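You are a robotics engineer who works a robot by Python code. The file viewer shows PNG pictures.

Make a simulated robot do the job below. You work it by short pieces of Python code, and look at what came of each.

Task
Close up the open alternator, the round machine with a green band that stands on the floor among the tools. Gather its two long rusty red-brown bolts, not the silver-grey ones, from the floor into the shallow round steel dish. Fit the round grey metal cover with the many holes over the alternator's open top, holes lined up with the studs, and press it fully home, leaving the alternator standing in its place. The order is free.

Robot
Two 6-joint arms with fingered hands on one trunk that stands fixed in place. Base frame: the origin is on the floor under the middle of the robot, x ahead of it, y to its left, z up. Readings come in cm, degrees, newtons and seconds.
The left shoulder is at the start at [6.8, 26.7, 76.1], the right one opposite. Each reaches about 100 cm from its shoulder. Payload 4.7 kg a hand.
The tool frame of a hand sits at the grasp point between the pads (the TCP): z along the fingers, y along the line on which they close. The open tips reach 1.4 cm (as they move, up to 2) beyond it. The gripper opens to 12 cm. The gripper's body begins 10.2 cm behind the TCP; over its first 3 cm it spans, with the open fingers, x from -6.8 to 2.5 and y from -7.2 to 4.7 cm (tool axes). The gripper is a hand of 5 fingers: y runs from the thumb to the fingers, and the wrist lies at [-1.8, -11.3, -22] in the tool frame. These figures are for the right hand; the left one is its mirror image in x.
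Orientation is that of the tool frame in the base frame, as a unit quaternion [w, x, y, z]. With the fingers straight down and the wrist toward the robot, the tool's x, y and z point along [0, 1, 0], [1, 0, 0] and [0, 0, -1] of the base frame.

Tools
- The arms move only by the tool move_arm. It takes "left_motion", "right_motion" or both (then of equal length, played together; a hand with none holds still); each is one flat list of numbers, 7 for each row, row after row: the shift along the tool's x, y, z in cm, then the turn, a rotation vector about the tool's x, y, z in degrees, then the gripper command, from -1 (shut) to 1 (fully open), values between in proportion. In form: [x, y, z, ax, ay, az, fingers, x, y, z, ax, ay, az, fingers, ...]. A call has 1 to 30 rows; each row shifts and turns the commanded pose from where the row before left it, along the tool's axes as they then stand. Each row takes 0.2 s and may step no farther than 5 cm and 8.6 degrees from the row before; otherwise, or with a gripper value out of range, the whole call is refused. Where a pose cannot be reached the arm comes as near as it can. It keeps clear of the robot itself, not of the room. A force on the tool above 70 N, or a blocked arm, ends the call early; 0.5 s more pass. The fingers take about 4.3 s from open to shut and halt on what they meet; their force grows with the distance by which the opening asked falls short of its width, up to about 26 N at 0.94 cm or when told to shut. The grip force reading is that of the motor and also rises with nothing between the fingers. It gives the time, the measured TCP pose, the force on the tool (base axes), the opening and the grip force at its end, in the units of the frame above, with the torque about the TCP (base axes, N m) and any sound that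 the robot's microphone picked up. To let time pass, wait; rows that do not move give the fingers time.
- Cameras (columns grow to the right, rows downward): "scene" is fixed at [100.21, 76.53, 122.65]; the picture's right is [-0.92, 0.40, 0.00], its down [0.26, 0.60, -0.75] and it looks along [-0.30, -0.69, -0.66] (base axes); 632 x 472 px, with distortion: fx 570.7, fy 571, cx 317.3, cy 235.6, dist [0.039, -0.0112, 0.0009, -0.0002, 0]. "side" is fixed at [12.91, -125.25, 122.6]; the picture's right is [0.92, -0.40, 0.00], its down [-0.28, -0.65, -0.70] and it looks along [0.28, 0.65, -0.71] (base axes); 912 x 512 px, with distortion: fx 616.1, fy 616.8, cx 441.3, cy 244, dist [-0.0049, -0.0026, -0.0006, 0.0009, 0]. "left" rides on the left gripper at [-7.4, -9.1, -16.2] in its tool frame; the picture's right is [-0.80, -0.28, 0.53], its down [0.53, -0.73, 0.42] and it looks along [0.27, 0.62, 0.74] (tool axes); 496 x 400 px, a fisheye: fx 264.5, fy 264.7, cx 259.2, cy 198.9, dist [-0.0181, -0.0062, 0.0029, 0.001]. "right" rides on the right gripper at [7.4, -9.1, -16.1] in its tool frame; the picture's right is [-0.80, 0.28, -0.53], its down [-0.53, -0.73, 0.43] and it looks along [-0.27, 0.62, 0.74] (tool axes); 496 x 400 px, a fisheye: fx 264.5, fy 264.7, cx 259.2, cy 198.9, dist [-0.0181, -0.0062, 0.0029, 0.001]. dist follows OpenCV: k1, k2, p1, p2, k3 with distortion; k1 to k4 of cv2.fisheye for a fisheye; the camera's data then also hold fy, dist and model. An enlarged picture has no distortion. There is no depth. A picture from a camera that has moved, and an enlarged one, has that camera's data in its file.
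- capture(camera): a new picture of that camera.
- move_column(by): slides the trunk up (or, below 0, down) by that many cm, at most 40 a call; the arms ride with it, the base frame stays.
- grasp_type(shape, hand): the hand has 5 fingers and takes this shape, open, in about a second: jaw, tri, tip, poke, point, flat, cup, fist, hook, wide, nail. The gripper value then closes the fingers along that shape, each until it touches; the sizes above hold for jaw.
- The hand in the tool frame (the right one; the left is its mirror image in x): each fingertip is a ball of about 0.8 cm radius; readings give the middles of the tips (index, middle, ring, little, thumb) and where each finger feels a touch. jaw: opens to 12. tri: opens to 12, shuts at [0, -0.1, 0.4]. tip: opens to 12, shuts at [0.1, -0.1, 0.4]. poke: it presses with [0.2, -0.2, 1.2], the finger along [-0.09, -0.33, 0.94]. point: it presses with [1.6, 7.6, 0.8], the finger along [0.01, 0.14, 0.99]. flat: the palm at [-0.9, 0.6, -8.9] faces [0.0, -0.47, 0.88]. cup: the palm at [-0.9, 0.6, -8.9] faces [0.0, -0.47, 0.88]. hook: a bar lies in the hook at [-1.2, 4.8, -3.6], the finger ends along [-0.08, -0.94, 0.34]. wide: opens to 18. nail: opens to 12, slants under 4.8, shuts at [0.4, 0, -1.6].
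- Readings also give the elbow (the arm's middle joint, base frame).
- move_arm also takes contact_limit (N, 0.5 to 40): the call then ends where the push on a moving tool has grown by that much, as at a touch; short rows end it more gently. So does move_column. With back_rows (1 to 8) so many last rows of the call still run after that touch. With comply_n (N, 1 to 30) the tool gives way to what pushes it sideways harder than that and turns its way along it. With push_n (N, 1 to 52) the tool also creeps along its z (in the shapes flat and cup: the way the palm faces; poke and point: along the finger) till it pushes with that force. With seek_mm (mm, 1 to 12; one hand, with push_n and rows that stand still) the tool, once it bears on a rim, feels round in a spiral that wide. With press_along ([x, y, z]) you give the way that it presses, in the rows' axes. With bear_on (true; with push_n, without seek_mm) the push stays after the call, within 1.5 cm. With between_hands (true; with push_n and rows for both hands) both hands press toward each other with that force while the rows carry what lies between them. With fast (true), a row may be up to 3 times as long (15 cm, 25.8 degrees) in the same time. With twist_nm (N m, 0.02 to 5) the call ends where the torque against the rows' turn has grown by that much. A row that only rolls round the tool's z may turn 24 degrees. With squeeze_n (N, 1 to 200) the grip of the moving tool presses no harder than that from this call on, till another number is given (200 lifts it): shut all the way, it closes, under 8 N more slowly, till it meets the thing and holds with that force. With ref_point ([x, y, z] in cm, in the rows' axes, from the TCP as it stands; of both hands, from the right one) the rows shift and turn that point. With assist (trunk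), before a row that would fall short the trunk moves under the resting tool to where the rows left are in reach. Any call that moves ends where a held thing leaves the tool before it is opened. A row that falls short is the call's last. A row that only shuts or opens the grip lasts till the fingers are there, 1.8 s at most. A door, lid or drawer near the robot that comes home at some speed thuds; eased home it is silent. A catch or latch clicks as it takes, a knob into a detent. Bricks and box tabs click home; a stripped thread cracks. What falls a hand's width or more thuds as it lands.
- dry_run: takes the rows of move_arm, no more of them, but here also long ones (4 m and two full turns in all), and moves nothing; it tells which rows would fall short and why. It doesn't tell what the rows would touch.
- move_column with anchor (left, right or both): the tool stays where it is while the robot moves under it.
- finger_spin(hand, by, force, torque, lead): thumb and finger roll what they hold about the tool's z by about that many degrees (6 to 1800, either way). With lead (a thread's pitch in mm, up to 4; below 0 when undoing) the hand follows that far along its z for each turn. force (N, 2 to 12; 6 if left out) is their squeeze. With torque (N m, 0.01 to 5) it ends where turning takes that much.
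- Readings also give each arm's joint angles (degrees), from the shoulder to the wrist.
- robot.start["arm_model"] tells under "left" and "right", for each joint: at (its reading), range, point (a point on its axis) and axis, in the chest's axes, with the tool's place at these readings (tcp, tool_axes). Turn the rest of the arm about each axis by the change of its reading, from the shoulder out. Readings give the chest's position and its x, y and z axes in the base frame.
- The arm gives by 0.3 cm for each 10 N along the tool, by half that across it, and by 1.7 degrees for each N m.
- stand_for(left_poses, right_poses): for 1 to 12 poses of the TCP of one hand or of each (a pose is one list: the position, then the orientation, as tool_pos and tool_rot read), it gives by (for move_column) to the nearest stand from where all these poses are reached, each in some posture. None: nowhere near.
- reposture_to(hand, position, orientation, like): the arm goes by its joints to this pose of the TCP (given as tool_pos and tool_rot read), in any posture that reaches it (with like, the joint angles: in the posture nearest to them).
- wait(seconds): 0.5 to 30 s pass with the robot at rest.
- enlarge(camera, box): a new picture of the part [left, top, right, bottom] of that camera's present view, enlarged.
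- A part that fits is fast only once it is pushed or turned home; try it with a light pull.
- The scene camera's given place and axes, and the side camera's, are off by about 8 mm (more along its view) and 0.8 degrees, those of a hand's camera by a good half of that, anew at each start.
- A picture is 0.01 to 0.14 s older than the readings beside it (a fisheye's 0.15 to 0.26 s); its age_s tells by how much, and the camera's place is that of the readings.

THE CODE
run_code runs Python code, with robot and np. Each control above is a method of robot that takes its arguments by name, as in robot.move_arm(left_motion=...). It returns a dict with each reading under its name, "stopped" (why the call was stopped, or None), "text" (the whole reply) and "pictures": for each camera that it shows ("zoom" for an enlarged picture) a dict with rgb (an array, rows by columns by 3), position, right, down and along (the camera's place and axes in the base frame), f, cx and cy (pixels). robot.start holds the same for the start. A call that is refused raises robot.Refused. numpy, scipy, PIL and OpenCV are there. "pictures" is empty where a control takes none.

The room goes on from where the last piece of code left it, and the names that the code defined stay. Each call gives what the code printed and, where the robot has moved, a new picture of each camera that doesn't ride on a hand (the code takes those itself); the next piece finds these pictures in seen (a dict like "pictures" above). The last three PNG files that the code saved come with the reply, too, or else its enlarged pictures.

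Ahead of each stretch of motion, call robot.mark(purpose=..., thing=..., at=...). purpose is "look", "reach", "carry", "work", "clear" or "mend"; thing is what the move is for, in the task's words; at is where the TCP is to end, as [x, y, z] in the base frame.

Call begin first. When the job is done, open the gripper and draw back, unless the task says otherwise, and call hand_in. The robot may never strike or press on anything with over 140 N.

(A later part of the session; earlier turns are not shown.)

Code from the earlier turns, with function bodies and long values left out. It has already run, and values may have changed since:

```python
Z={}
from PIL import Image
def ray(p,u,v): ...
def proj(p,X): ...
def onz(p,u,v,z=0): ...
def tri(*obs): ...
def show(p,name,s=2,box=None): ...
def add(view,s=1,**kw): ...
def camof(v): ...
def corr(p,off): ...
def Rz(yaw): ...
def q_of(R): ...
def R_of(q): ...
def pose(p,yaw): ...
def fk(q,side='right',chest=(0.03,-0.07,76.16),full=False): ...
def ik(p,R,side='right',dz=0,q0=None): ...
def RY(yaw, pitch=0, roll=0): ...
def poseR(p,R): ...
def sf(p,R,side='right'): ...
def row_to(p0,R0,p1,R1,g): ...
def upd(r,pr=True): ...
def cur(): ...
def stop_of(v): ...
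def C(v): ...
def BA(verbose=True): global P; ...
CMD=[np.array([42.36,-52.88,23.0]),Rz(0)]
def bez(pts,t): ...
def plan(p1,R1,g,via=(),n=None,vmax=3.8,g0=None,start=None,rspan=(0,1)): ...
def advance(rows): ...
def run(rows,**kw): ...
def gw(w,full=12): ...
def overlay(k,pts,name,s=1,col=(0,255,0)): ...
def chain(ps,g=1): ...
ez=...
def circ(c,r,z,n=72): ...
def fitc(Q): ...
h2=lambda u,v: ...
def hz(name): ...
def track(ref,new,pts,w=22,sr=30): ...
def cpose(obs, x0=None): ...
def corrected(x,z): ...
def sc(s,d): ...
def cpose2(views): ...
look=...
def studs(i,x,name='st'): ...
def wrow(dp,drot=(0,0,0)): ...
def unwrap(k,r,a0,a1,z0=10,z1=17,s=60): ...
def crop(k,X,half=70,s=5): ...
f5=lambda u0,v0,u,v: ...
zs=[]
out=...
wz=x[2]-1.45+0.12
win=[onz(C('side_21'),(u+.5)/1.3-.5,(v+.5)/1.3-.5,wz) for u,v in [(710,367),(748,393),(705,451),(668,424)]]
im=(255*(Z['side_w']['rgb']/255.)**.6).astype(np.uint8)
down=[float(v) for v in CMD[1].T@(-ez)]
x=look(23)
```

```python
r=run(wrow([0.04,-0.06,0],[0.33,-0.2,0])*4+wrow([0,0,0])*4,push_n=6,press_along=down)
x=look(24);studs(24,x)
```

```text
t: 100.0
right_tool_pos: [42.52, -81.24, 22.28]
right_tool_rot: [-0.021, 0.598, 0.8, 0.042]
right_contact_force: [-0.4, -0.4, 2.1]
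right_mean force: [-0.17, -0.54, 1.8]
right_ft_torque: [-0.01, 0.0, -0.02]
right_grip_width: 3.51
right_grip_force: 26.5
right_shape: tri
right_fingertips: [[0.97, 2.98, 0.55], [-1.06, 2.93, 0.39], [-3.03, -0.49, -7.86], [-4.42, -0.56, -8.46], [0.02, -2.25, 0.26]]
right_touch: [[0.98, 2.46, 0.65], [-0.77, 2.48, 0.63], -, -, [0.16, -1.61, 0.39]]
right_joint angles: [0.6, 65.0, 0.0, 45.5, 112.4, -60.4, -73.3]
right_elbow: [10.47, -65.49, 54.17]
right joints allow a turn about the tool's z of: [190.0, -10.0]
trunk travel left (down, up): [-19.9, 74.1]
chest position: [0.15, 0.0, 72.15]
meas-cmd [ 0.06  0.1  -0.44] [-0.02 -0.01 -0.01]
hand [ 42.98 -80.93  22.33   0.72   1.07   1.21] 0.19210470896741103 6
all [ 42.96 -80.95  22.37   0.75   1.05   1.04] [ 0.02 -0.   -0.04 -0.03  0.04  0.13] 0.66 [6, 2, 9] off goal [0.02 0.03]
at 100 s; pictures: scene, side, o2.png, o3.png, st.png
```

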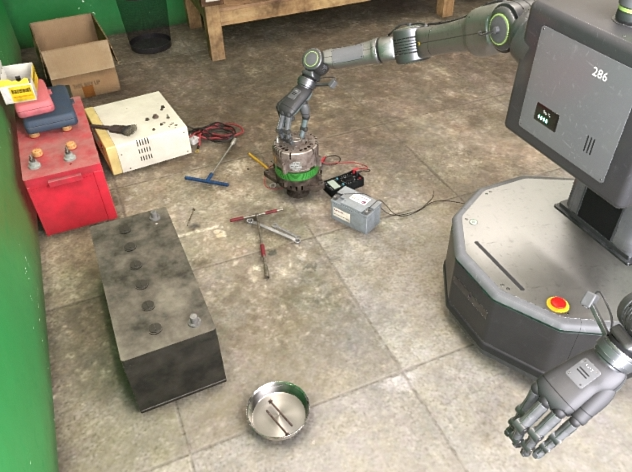

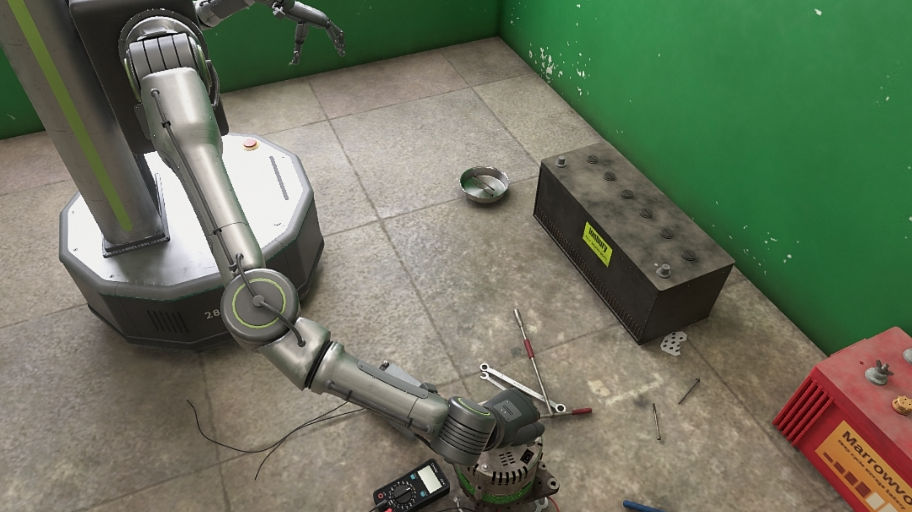

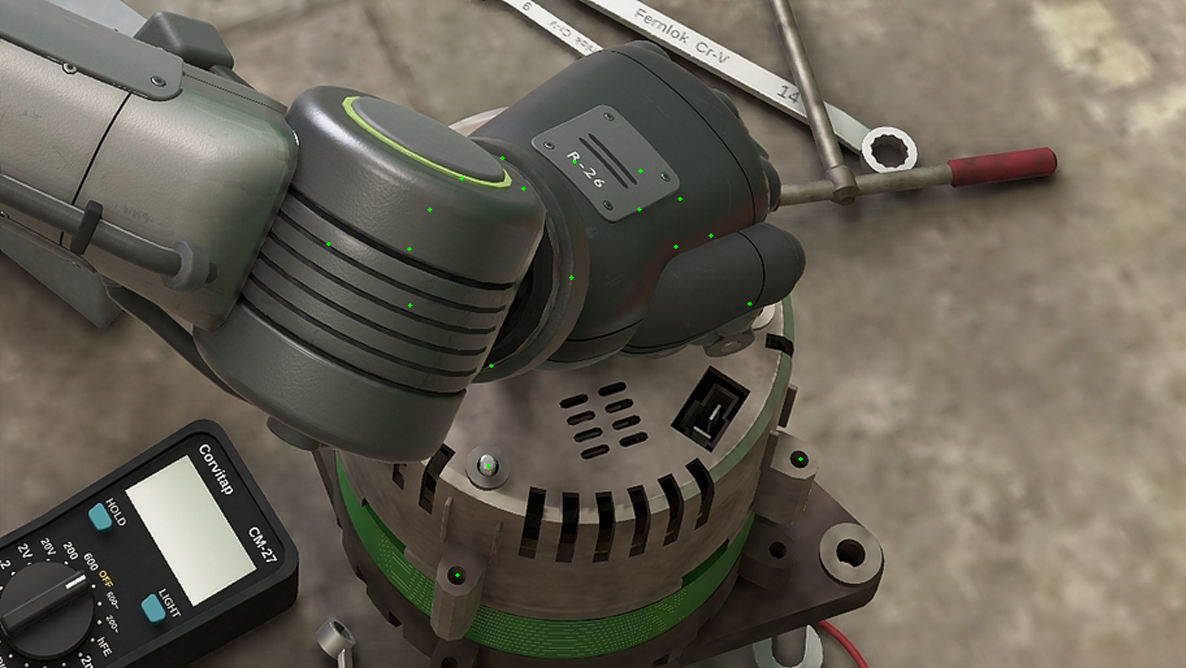

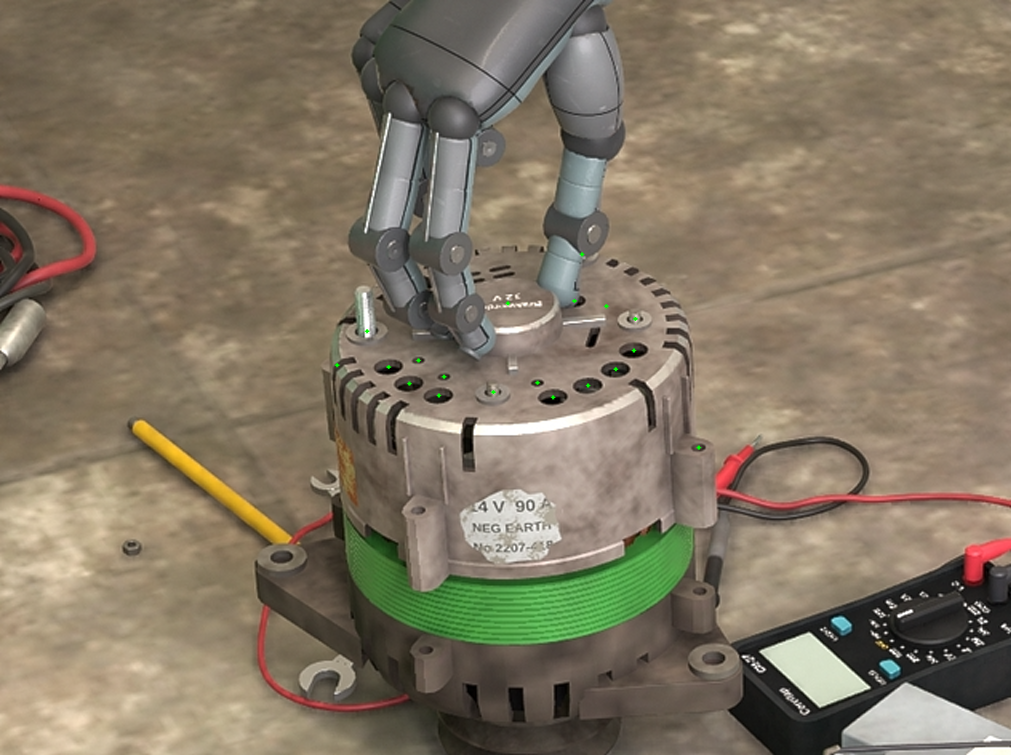

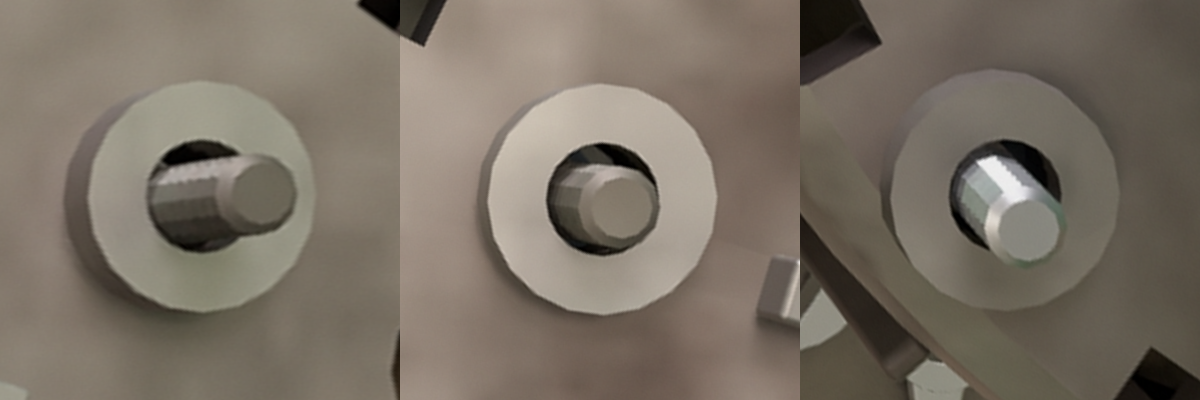

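```python
r=run(wrow([-0.06,0.028,-0.2],[0,-0.03,0])*8+wrow([0,0,0])*4)
x=look(25);studs(25,x)
```

```text
t: 102.5
right_tool_pos: [42.44, -81.07, 22.12]
right_tool_rot: [-0.014, 0.597, 0.801, 0.042]
right_contact_force: [2.8, -4.4, 24.3]
right_mean force: [2.54, -3.81, 24.55]
right_ft_torque: [-0.01, -0.14, -0.02]
right_grip_width: 3.58
right_grip_force: 26.0
right_shape: tri
right_fingertips: [[0.97, 2.98, 0.55], [-1.06, 2.93, 0.39], [-3.03, -0.49, -7.86], [-4.42, -0.56, -8.46], [-0.02, -2.23, 0.27]]
right_touch: [[0.91, 2.46, 0.56], [-0.79, 2.48, 0.6], -, -, [0.04, -1.82, 0.57]]
right_joint angles: [0.4, 64.6, 0.0, 45.3, 113.1, -59.8, -74.4]
right_elbow: [10.56, -65.29, 53.75]
right joints allow a turn about the tool's z of: [190.0, -10.0]
trunk travel left (down, up): [-19.9, 74.1]
chest position: [-0.11, 0.07, 72.22]
meas-cmd [0.46 0.04 1.  ] [-0.5  -0.41  0.12]
hand [ 42.77 -80.88  22.33  -0.61  -0.89   1.93] 0.2128703193767103 6
all [ 42.86 -80.93  22.33  -0.59  -0.84   1.81] [ 0.07 -0.03  0.05 -0.02  0.03  0.09] 0.71 [6, 2, 8] off goal [-0.09  0.05]
at 103 s; pictures: scene, side, o2.png, o3.png, st.png
```

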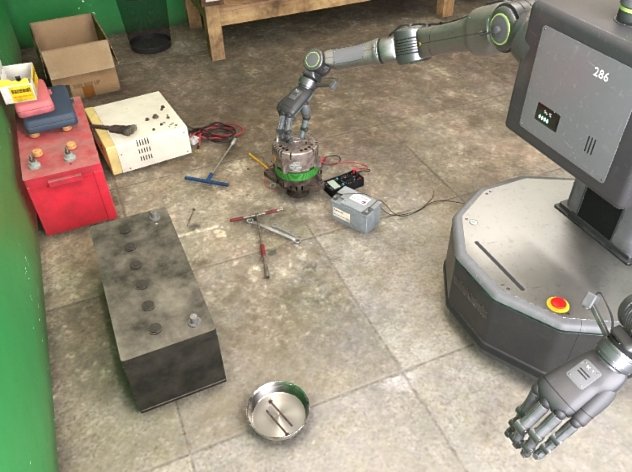

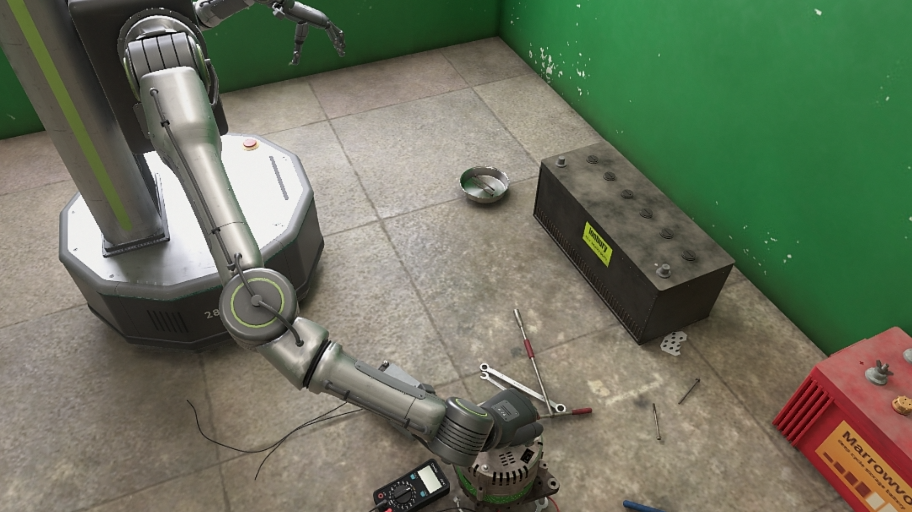

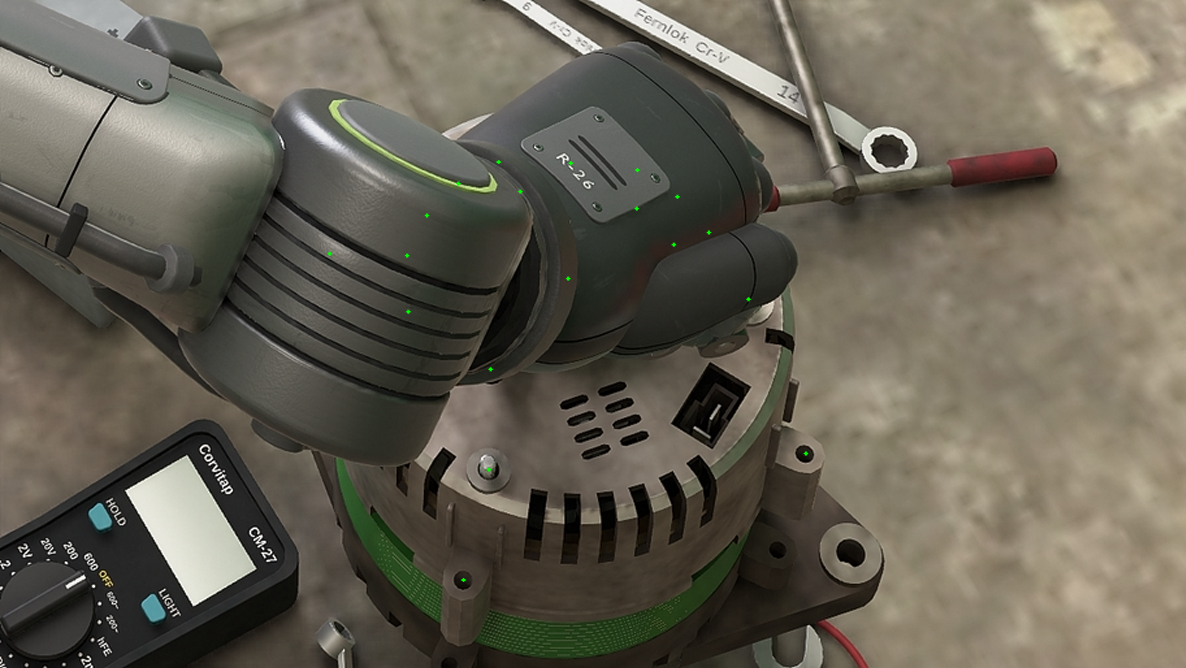

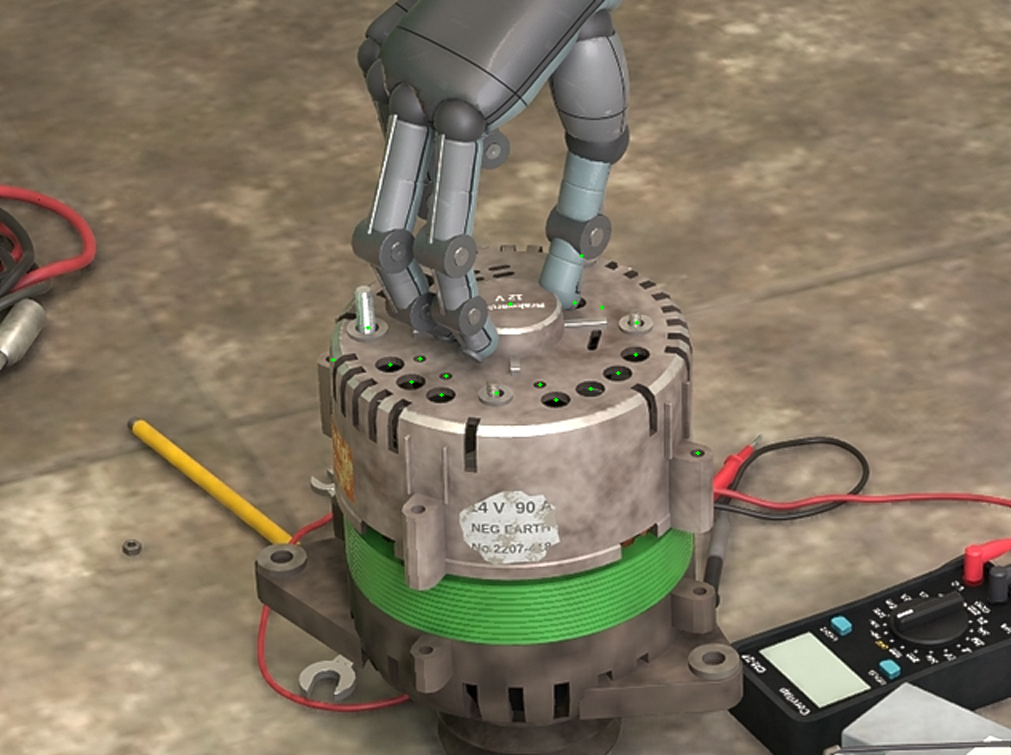

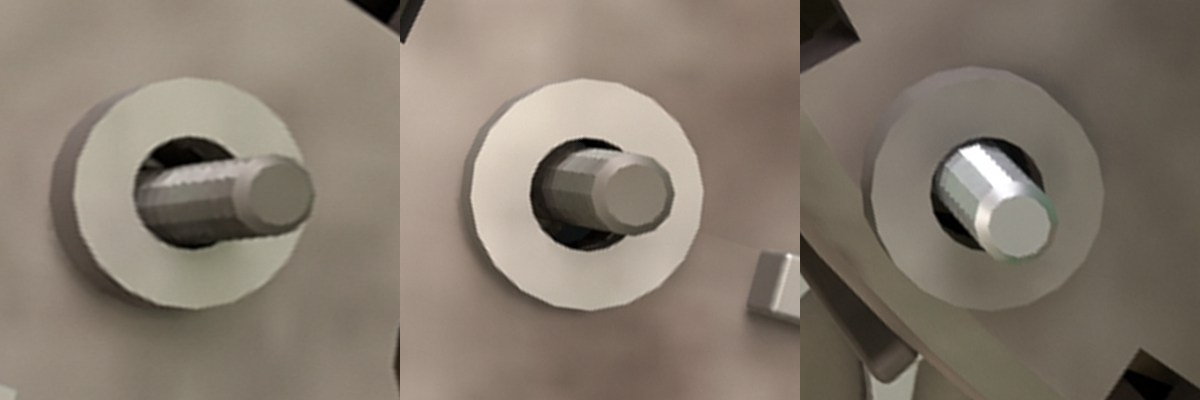

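```python
down=[float(v) for v in CMD[1].T@(-ez)]
r=run(wrow([0,-0.03,0],[0.1,0.15,-0.3])*2+wrow([-0.03,0.01,0])*2+wrow([0,0,0])*8,push_n=52,press_along=down)
x=look(26);studs(26,x)
```

```text
t: 105.1
right_tool_pos: [42.53, -81.3, 21.62]
right_tool_rot: [-0.02, 0.6, 0.799, 0.037]
right_contact_force: [-1.4, -0.6, 46.9]
right_mean force: [-1.04, -0.16, 46.24]
right_ft_torque: [-0.03, 0.32, 0.0]
right_grip_width: 3.69
right_grip_force: 25.8
right_shape: tri
right_fingertips: [[0.97, 2.98, 0.55], [-1.06, 2.93, 0.39], [-3.03, -0.49, -7.86], [-4.42, -0.56, -8.46], [0.11, -2.11, 0.23]]
right_touch: [[1.06, 2.48, 0.6], [-0.79, 2.44, 0.61], -, -, [0.11, -2.0, 0.77]]
right_joint angles: [2.1, 63.7, 0.0, 42.8, 111.2, -60.8, -74.7]
right_elbow: [11.16, -65.06, 53.83]
right joints allow a turn about the tool's z of: [180.0, -10.0]
trunk travel left (down, up): [-19.9, 74.1]
chest position: [-0.05, 0.26, 72.32]
heard: snap
meas-cmd [ 0.61 -0.15  0.5 ] [-0.75  0.2   0.35]
hand [ 42.95 -80.85  21.81   0.13   0.04   1.49] 0.19057939946523186 6
all [ 42.92 -80.97  21.85   0.13   0.06   1.33] [ 0.08  0.06 -0.05 -0.05  0.04  0.1 ] 0.68 [6, 2, 8] off goal [-0.03  0.01]
at 105 s; pictures: scene, side, o2.png, o3.png, st.png
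```

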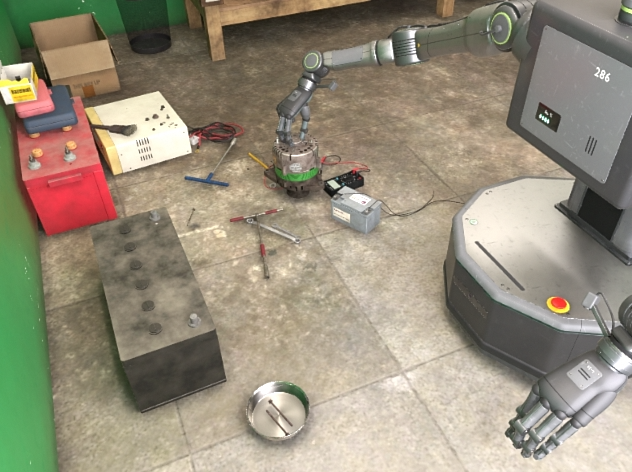

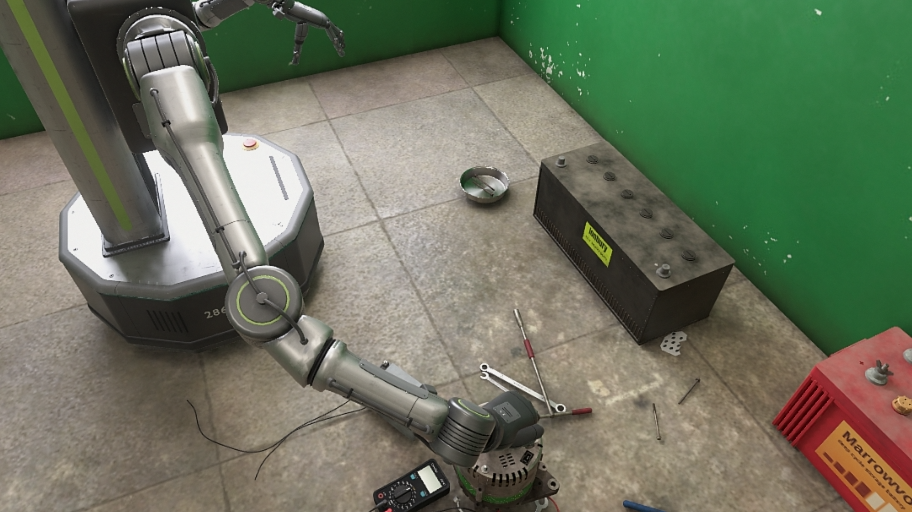

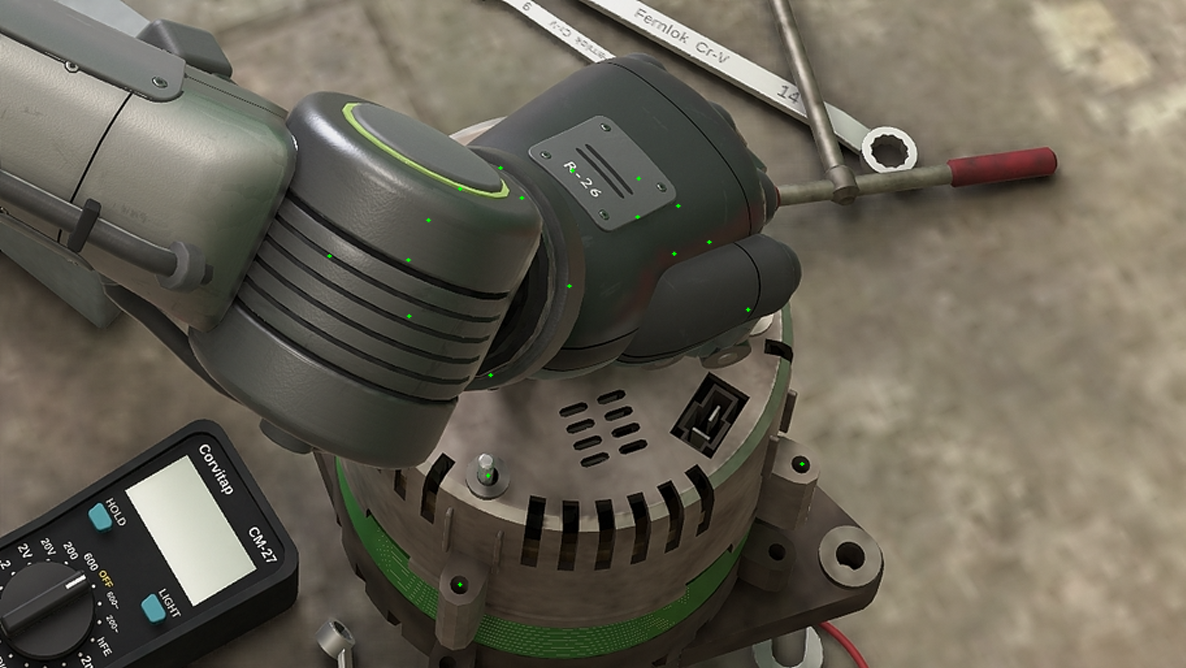

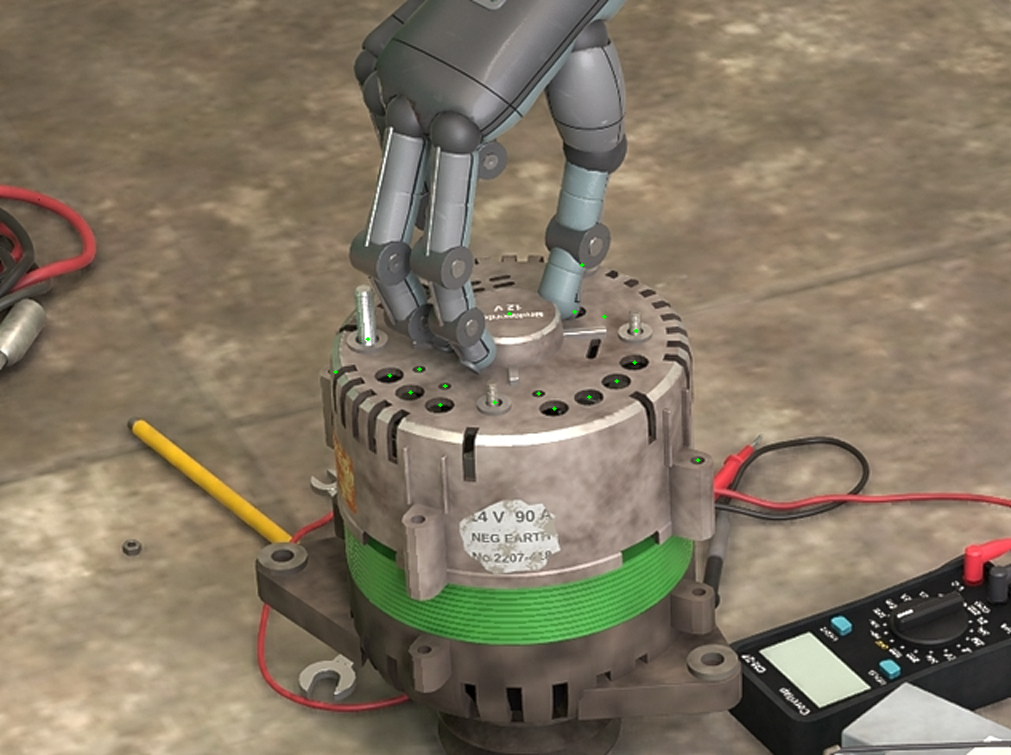

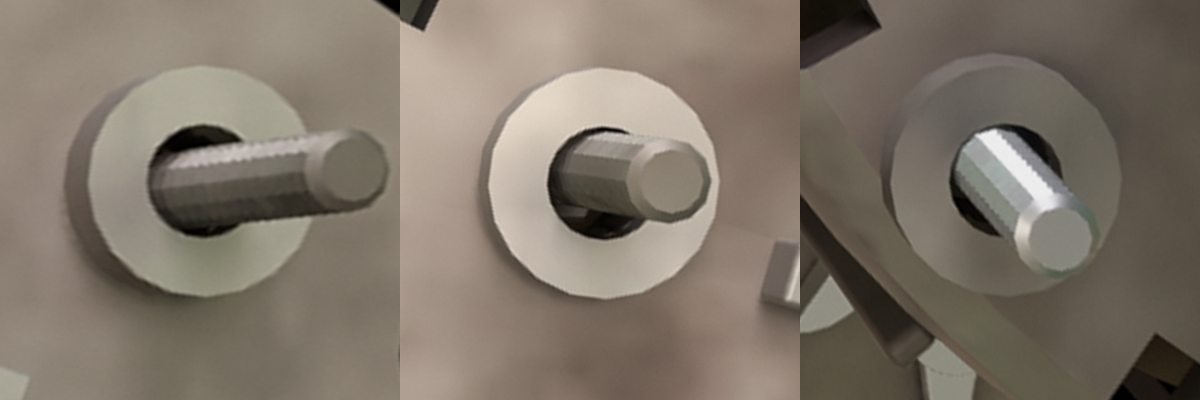

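```python
down=[float(v) for v in CMD[1].T@(-ez)]
robot.mark(purpose='work',thing='check the cover with a light pull',at=[42.5,-81.25,21.9])
r=run(wrow([0.19,-0.08,0])+wrow([0.17,-0.07,0])+wrow([0.11,-0.05,0])+wrow([0.06,-0.03,0])+wrow([0,0,0])*3,push_n=6,press_along=down)
r=run(wrow([0.025,-0.012,0.16])*4+wrow([0,0,0])*4)
x=look(27)
```

```text
t: 106.7
right_tool_pos: [42.55, -81.13, 21.77]
right_tool_rot: [-0.022, 0.601, 0.798, 0.042]
right_contact_force: [1.7, -0.3, 0.9]
right_mean force: [-1.01, 0.23, 3.64]
right_ft_torque: [0.01, -0.1, 0.0]
right_grip_width: 3.57
right_grip_force: 26.3
right_shape: tri
right_fingertips: [[0.97, 2.98, 0.55], [-1.06, 2.93, 0.39], [-3.03, -0.49, -7.86], [-4.42, -0.56, -8.46], [0.04, -2.18, 0.28]]
right_touch: [[0.88, 2.49, 0.61], [-0.81, 2.48, 0.69], -, -, [0.09, -1.58, 0.42]]
right_joint angles: [1.0, 64.5, 0.0, 44.6, 112.1, -60.3, -73.5]
right_elbow: [10.86, -65.46, 54.11]
right joints allow a turn about the tool's z of: [190.0, -10.0]
trunk travel left (down, up): [-19.9, 74.1]
chest position: [0.21, -0.05, 72.15]
meas-cmd [0.1  0.25 0.65] [-0.15  0.05  0.18]
t: 108.4
right_tool_pos: [42.53, -81.18, 21.92]
right_tool_rot: [-0.024, 0.601, 0.798, 0.04]
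right_contact_force: [-1.5, 1.5, -9.9]
right_mean force: [-1.66, 0.33, -9.28]
right_ft_torque: [-0.06, 0.05, 0.03]
right_grip_width: 3.39
right_grip_force: 25.8
right_shape: tri
right_fingertips: [[1.14, 2.86, 0.48], [-1.06, 2.93, 0.39], [-3.03, -0.49, -7.86], [-4.42, -0.56, -8.46], [0.04, -2.18, 0.28]]
right_touch: [[0.84, 2.4, 0.49], [-0.84, 2.41, 0.71], -, -, [0.15, -1.6, 0.34]]
right_joint angles: [0.8, 64.8, 0.0, 45.4, 111.8, -60.2, -72.7]
right_elbow: [10.78, -65.22, 54.03]
right joints allow a turn about the tool's z of: [190.0, -10.0]
trunk travel left (down, up): [-19.9, 74.1]
chest position: [0.16, -0.19, 72.16]
meas-cmd [-0.02  0.25  0.16] [-0.19  0.37  0.2 ]
hand [ 42.99 -81.07  21.82   0.15   0.05   1.45] 0.18708517636363667 6
all [ 42.92 -80.98  21.85   0.19   0.07   1.31] [-0.09 -0.05 -0.07 -0.03  0.01  0.11] 0.69 [6, 2, 8] off goal [-0.03  0.  ]
at 108 s; pictures: scene, side, o.png, o2.png, o3.png
```

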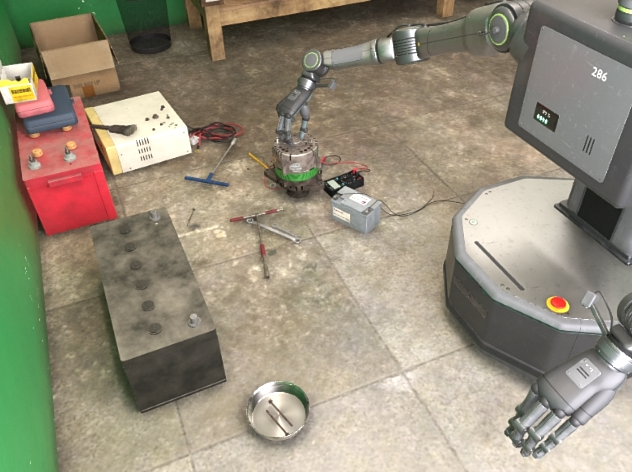

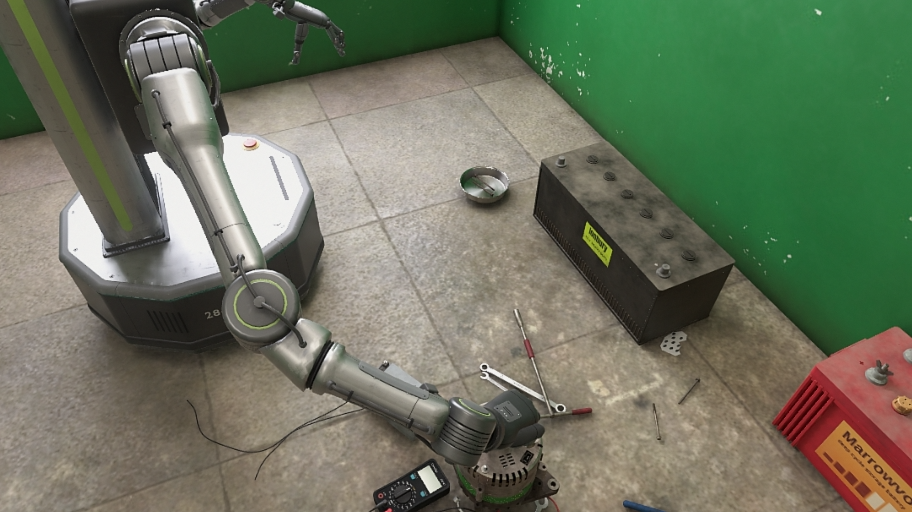

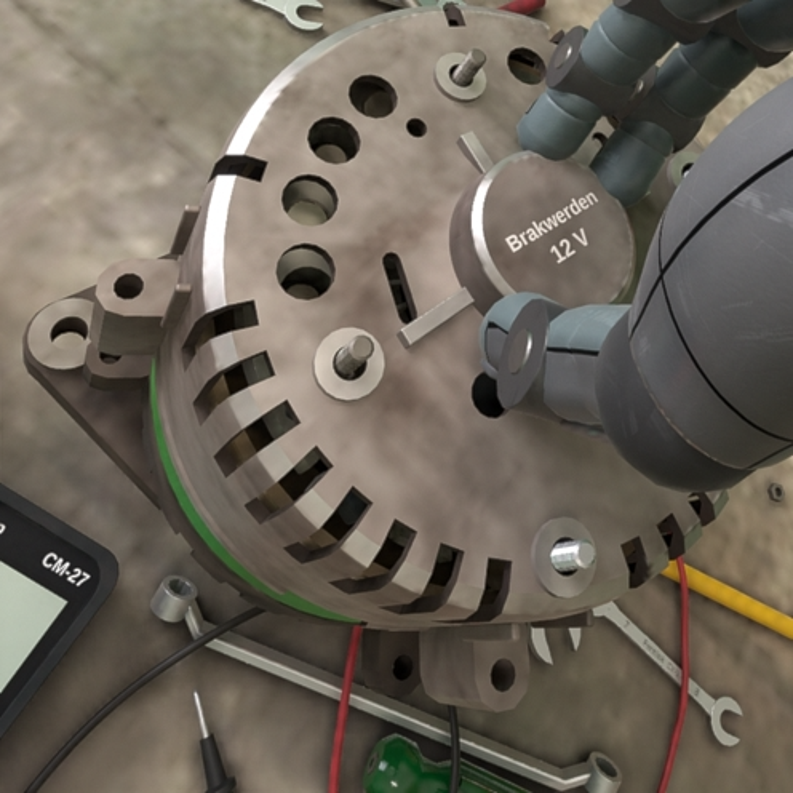

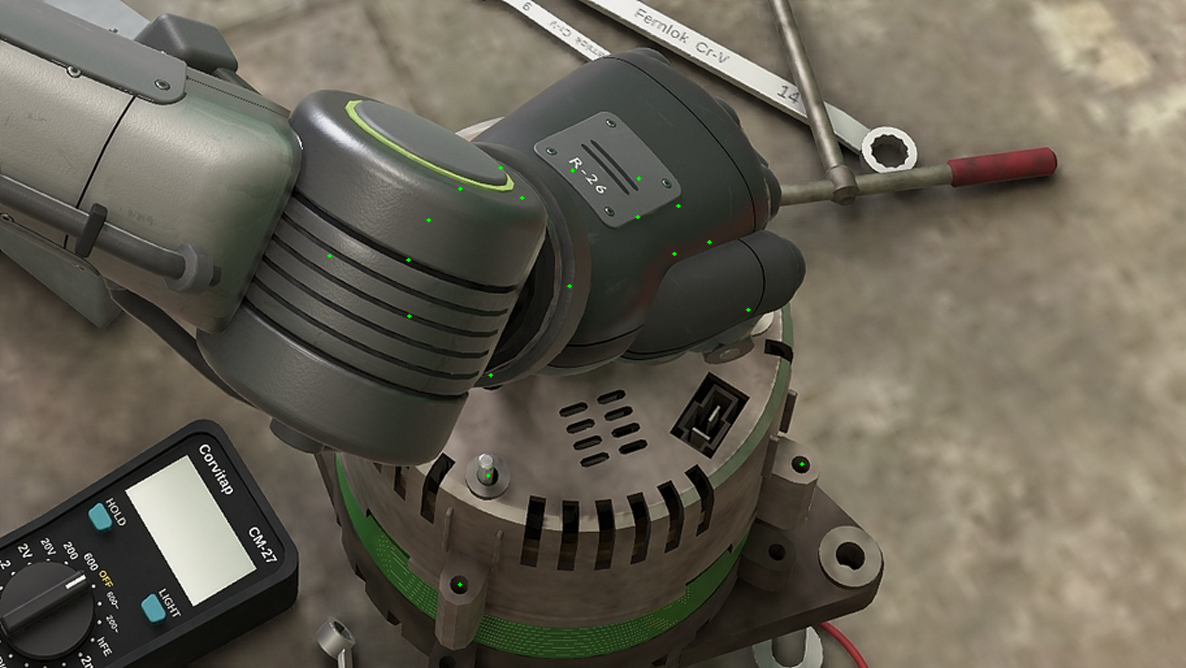

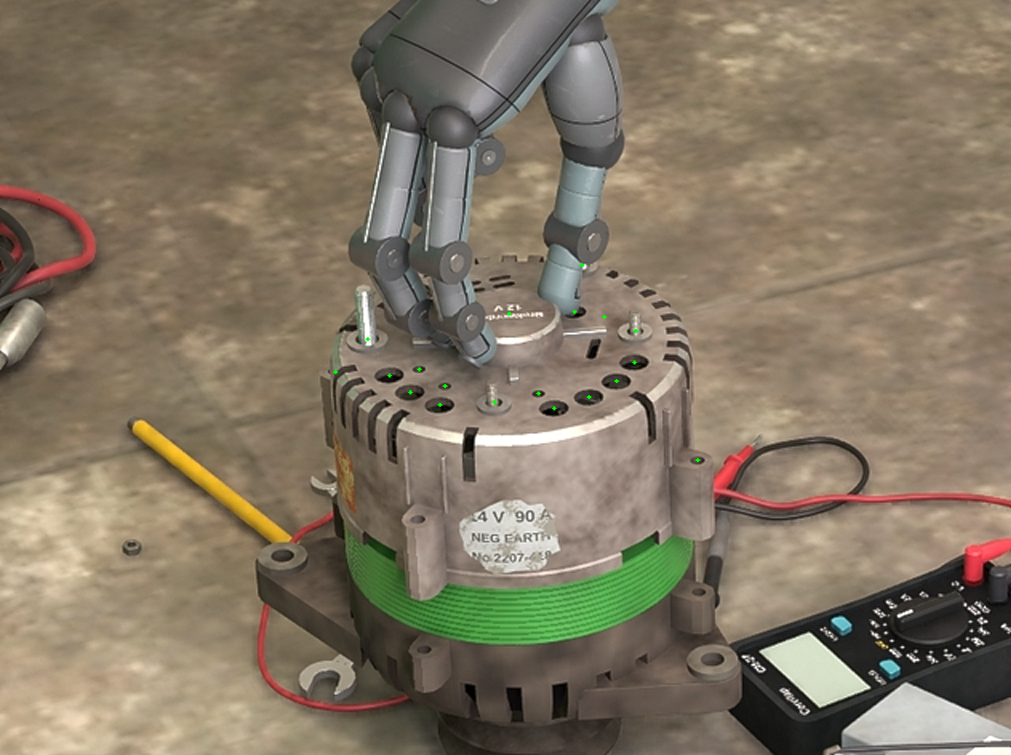

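```python
robot.mark(purpose='clear',thing='closed alternator',at=[42.5,-64,42])
r=run(wrow([-0.03,0.02,-0.25])*2+[0,0,0,0,0,0,gw(5.6)])
CMD[0]=cur()[0]
if r['right_grip_width']>5:
    rows=np.reshape(plan([42.5,-64,42],Rz(5),1,via=[CMD[0]+12*ez,CMD[0]+20*ez],n=14,rspan=(0.25,1)),(-1,7))
    rows[:4,6]=gw(5.6)
    r=run([float(v) for v in rows.ravel()])
Z['scene_e']=robot.enlarge(camera='scene',box=[255,125,335,205])['pictures']['zoom']
Z['side_e']=robot.enlarge(camera='side',box=[435,392,565,512])['pictures']['zoom']
Z['scene_de']=robot.enlarge(camera='scene',box=[235,370,325,450])['pictures']['zoom']
Image.fromarray(np.hstack([Z['scene_e']['rgb'],Z['scene_de']['rgb']])).save('e1.png');show(Z['side_e'],'e2',1.2)
Image.fromarray(unwrap('scene_e',7.65,-5,145)).save('u1.png')
```

```text
t: 110.6
right_tool_pos: [42.63, -81.22, 21.86]
right_tool_rot: [-0.023, 0.6, 0.798, 0.04]
right_contact_force: [1.7, 0.3, 3.2]
right_ft_torque: [-0.06, 0.09, -0.04]
right_grip_width: 5.94
right_grip_force: 0.0
right_shape: tri
right_fingertips: [[0.96, 3.72, 0.5], [-1.08, 3.71, 0.48], [-2.98, -0.75, -6.81], [-4.33, -0.89, -7.51], [0.02, -4.0, 0.43]]
right_touch: [-, -, -, -, [-0.73, -4.38, 1.44]]
right_joint angles: [1.2, 64.5, 0.0, 44.7, 111.5, -60.5, -73.1]
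right_elbow: [11.02, -65.35, 53.79]
right joints allow a turn about the tool's z of: [180.0, -10.0]
trunk travel left (down, up): [-19.9, 74.1]
chest position: [0.14, -0.1, 72.19]
meas-cmd [0.14 0.17 0.6 ] [-0.26  0.27  0.28]
t: 113.2
right_tool_pos: [42.83, -72.29, 40.63]
right_tool_rot: [-0.007, 0.649, 0.76, 0.014]
right_contact_force: [-0.2, -0.3, -0.3]
right_ft_torque: [0.01, -0.01, 0.05]
right_grip_width: 11.67
right_grip_force: 0.0
right_shape: tri
right_fingertips: [[1.1, 6.88, 0.28], [-1.05, 6.81, 0.46], [-3.01, -0.87, -6.65], [-4.41, -1.0, -7.43], [0.05, -6.88, 0.24]]
right_joint angles: [-44.2, 108.1, 0.0, 92.2, 163.6, -19.0, -66.8]
right_elbow: [7.97, -68.0, 84.02]
right hand out of reach, approached as far as the arm can: row 10 (row 10: joint 4 at its end (1 is at the shoulder); short by 2.0 cm and 1.0 degrees)
right joints allow a turn about the tool's z of: [0.0, 0.0]
trunk travel left (down, up): [-19.9, 74.1]
chest position: [0.14, -0.12, 72.23]
meas-cmd [ 0.33 -8.29 -1.37] [ 1.73 -0.49  4.01]
at 113 s; pictures: scene, side, e1.png, e2.png, u1.png
```

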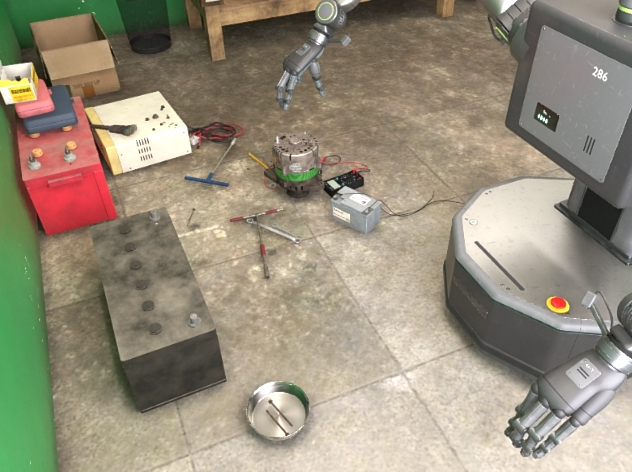

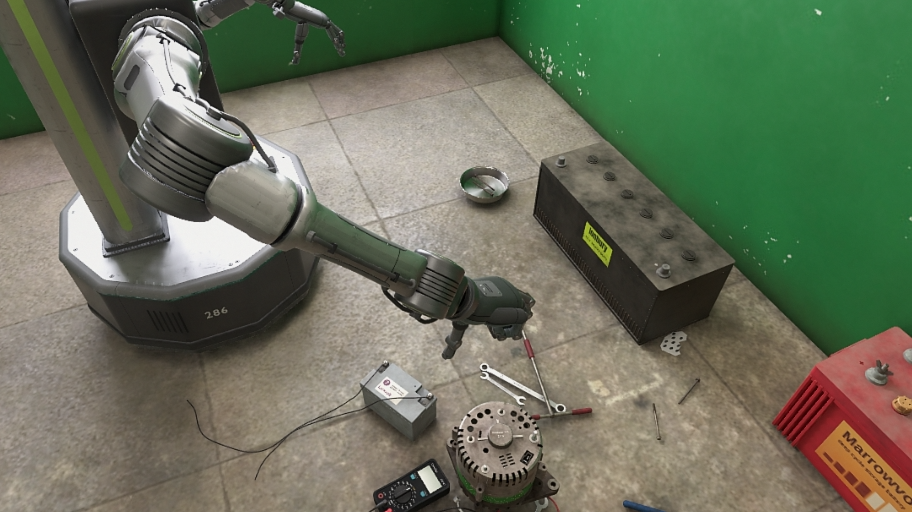

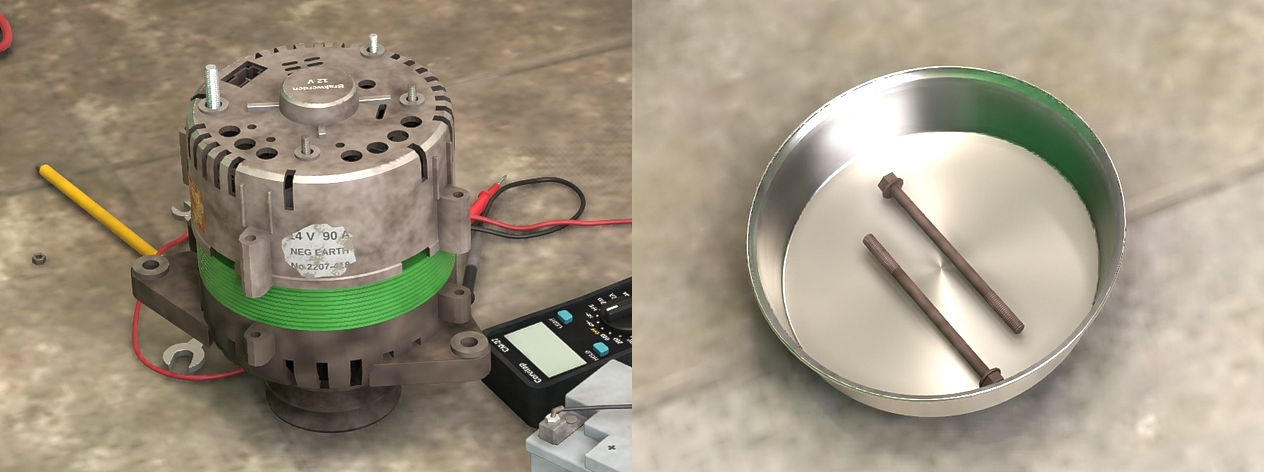

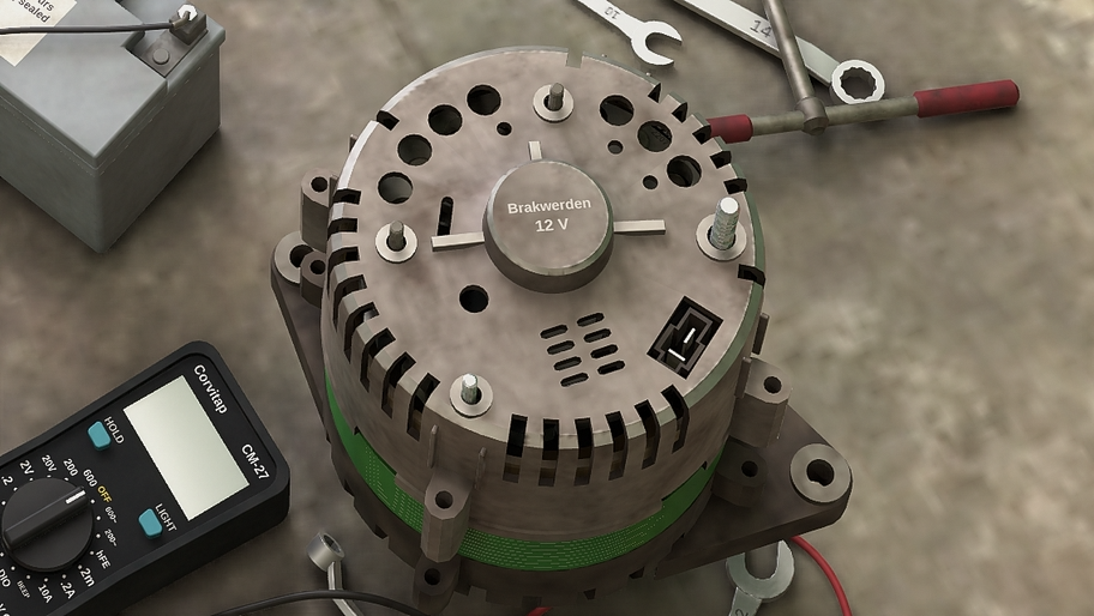

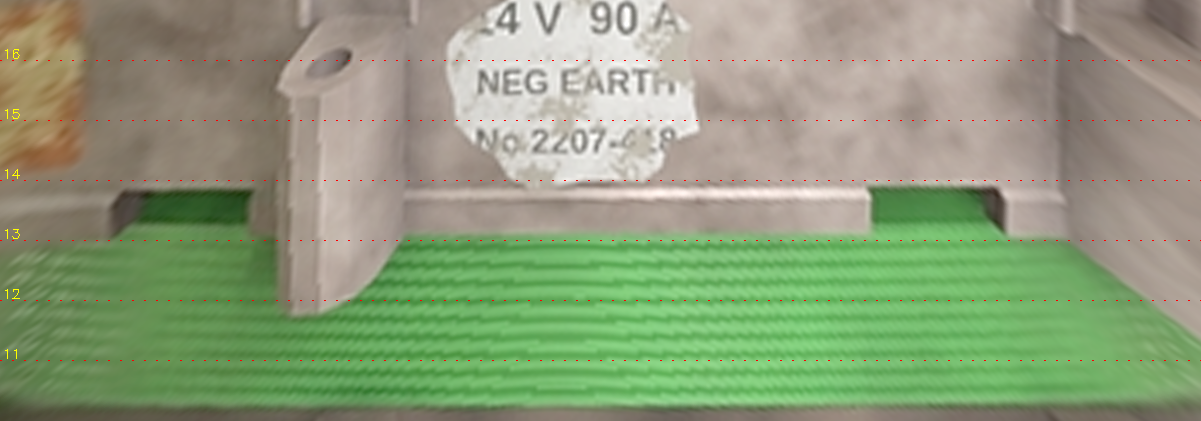

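Request:
hand_in()

```text
Handed in.
```

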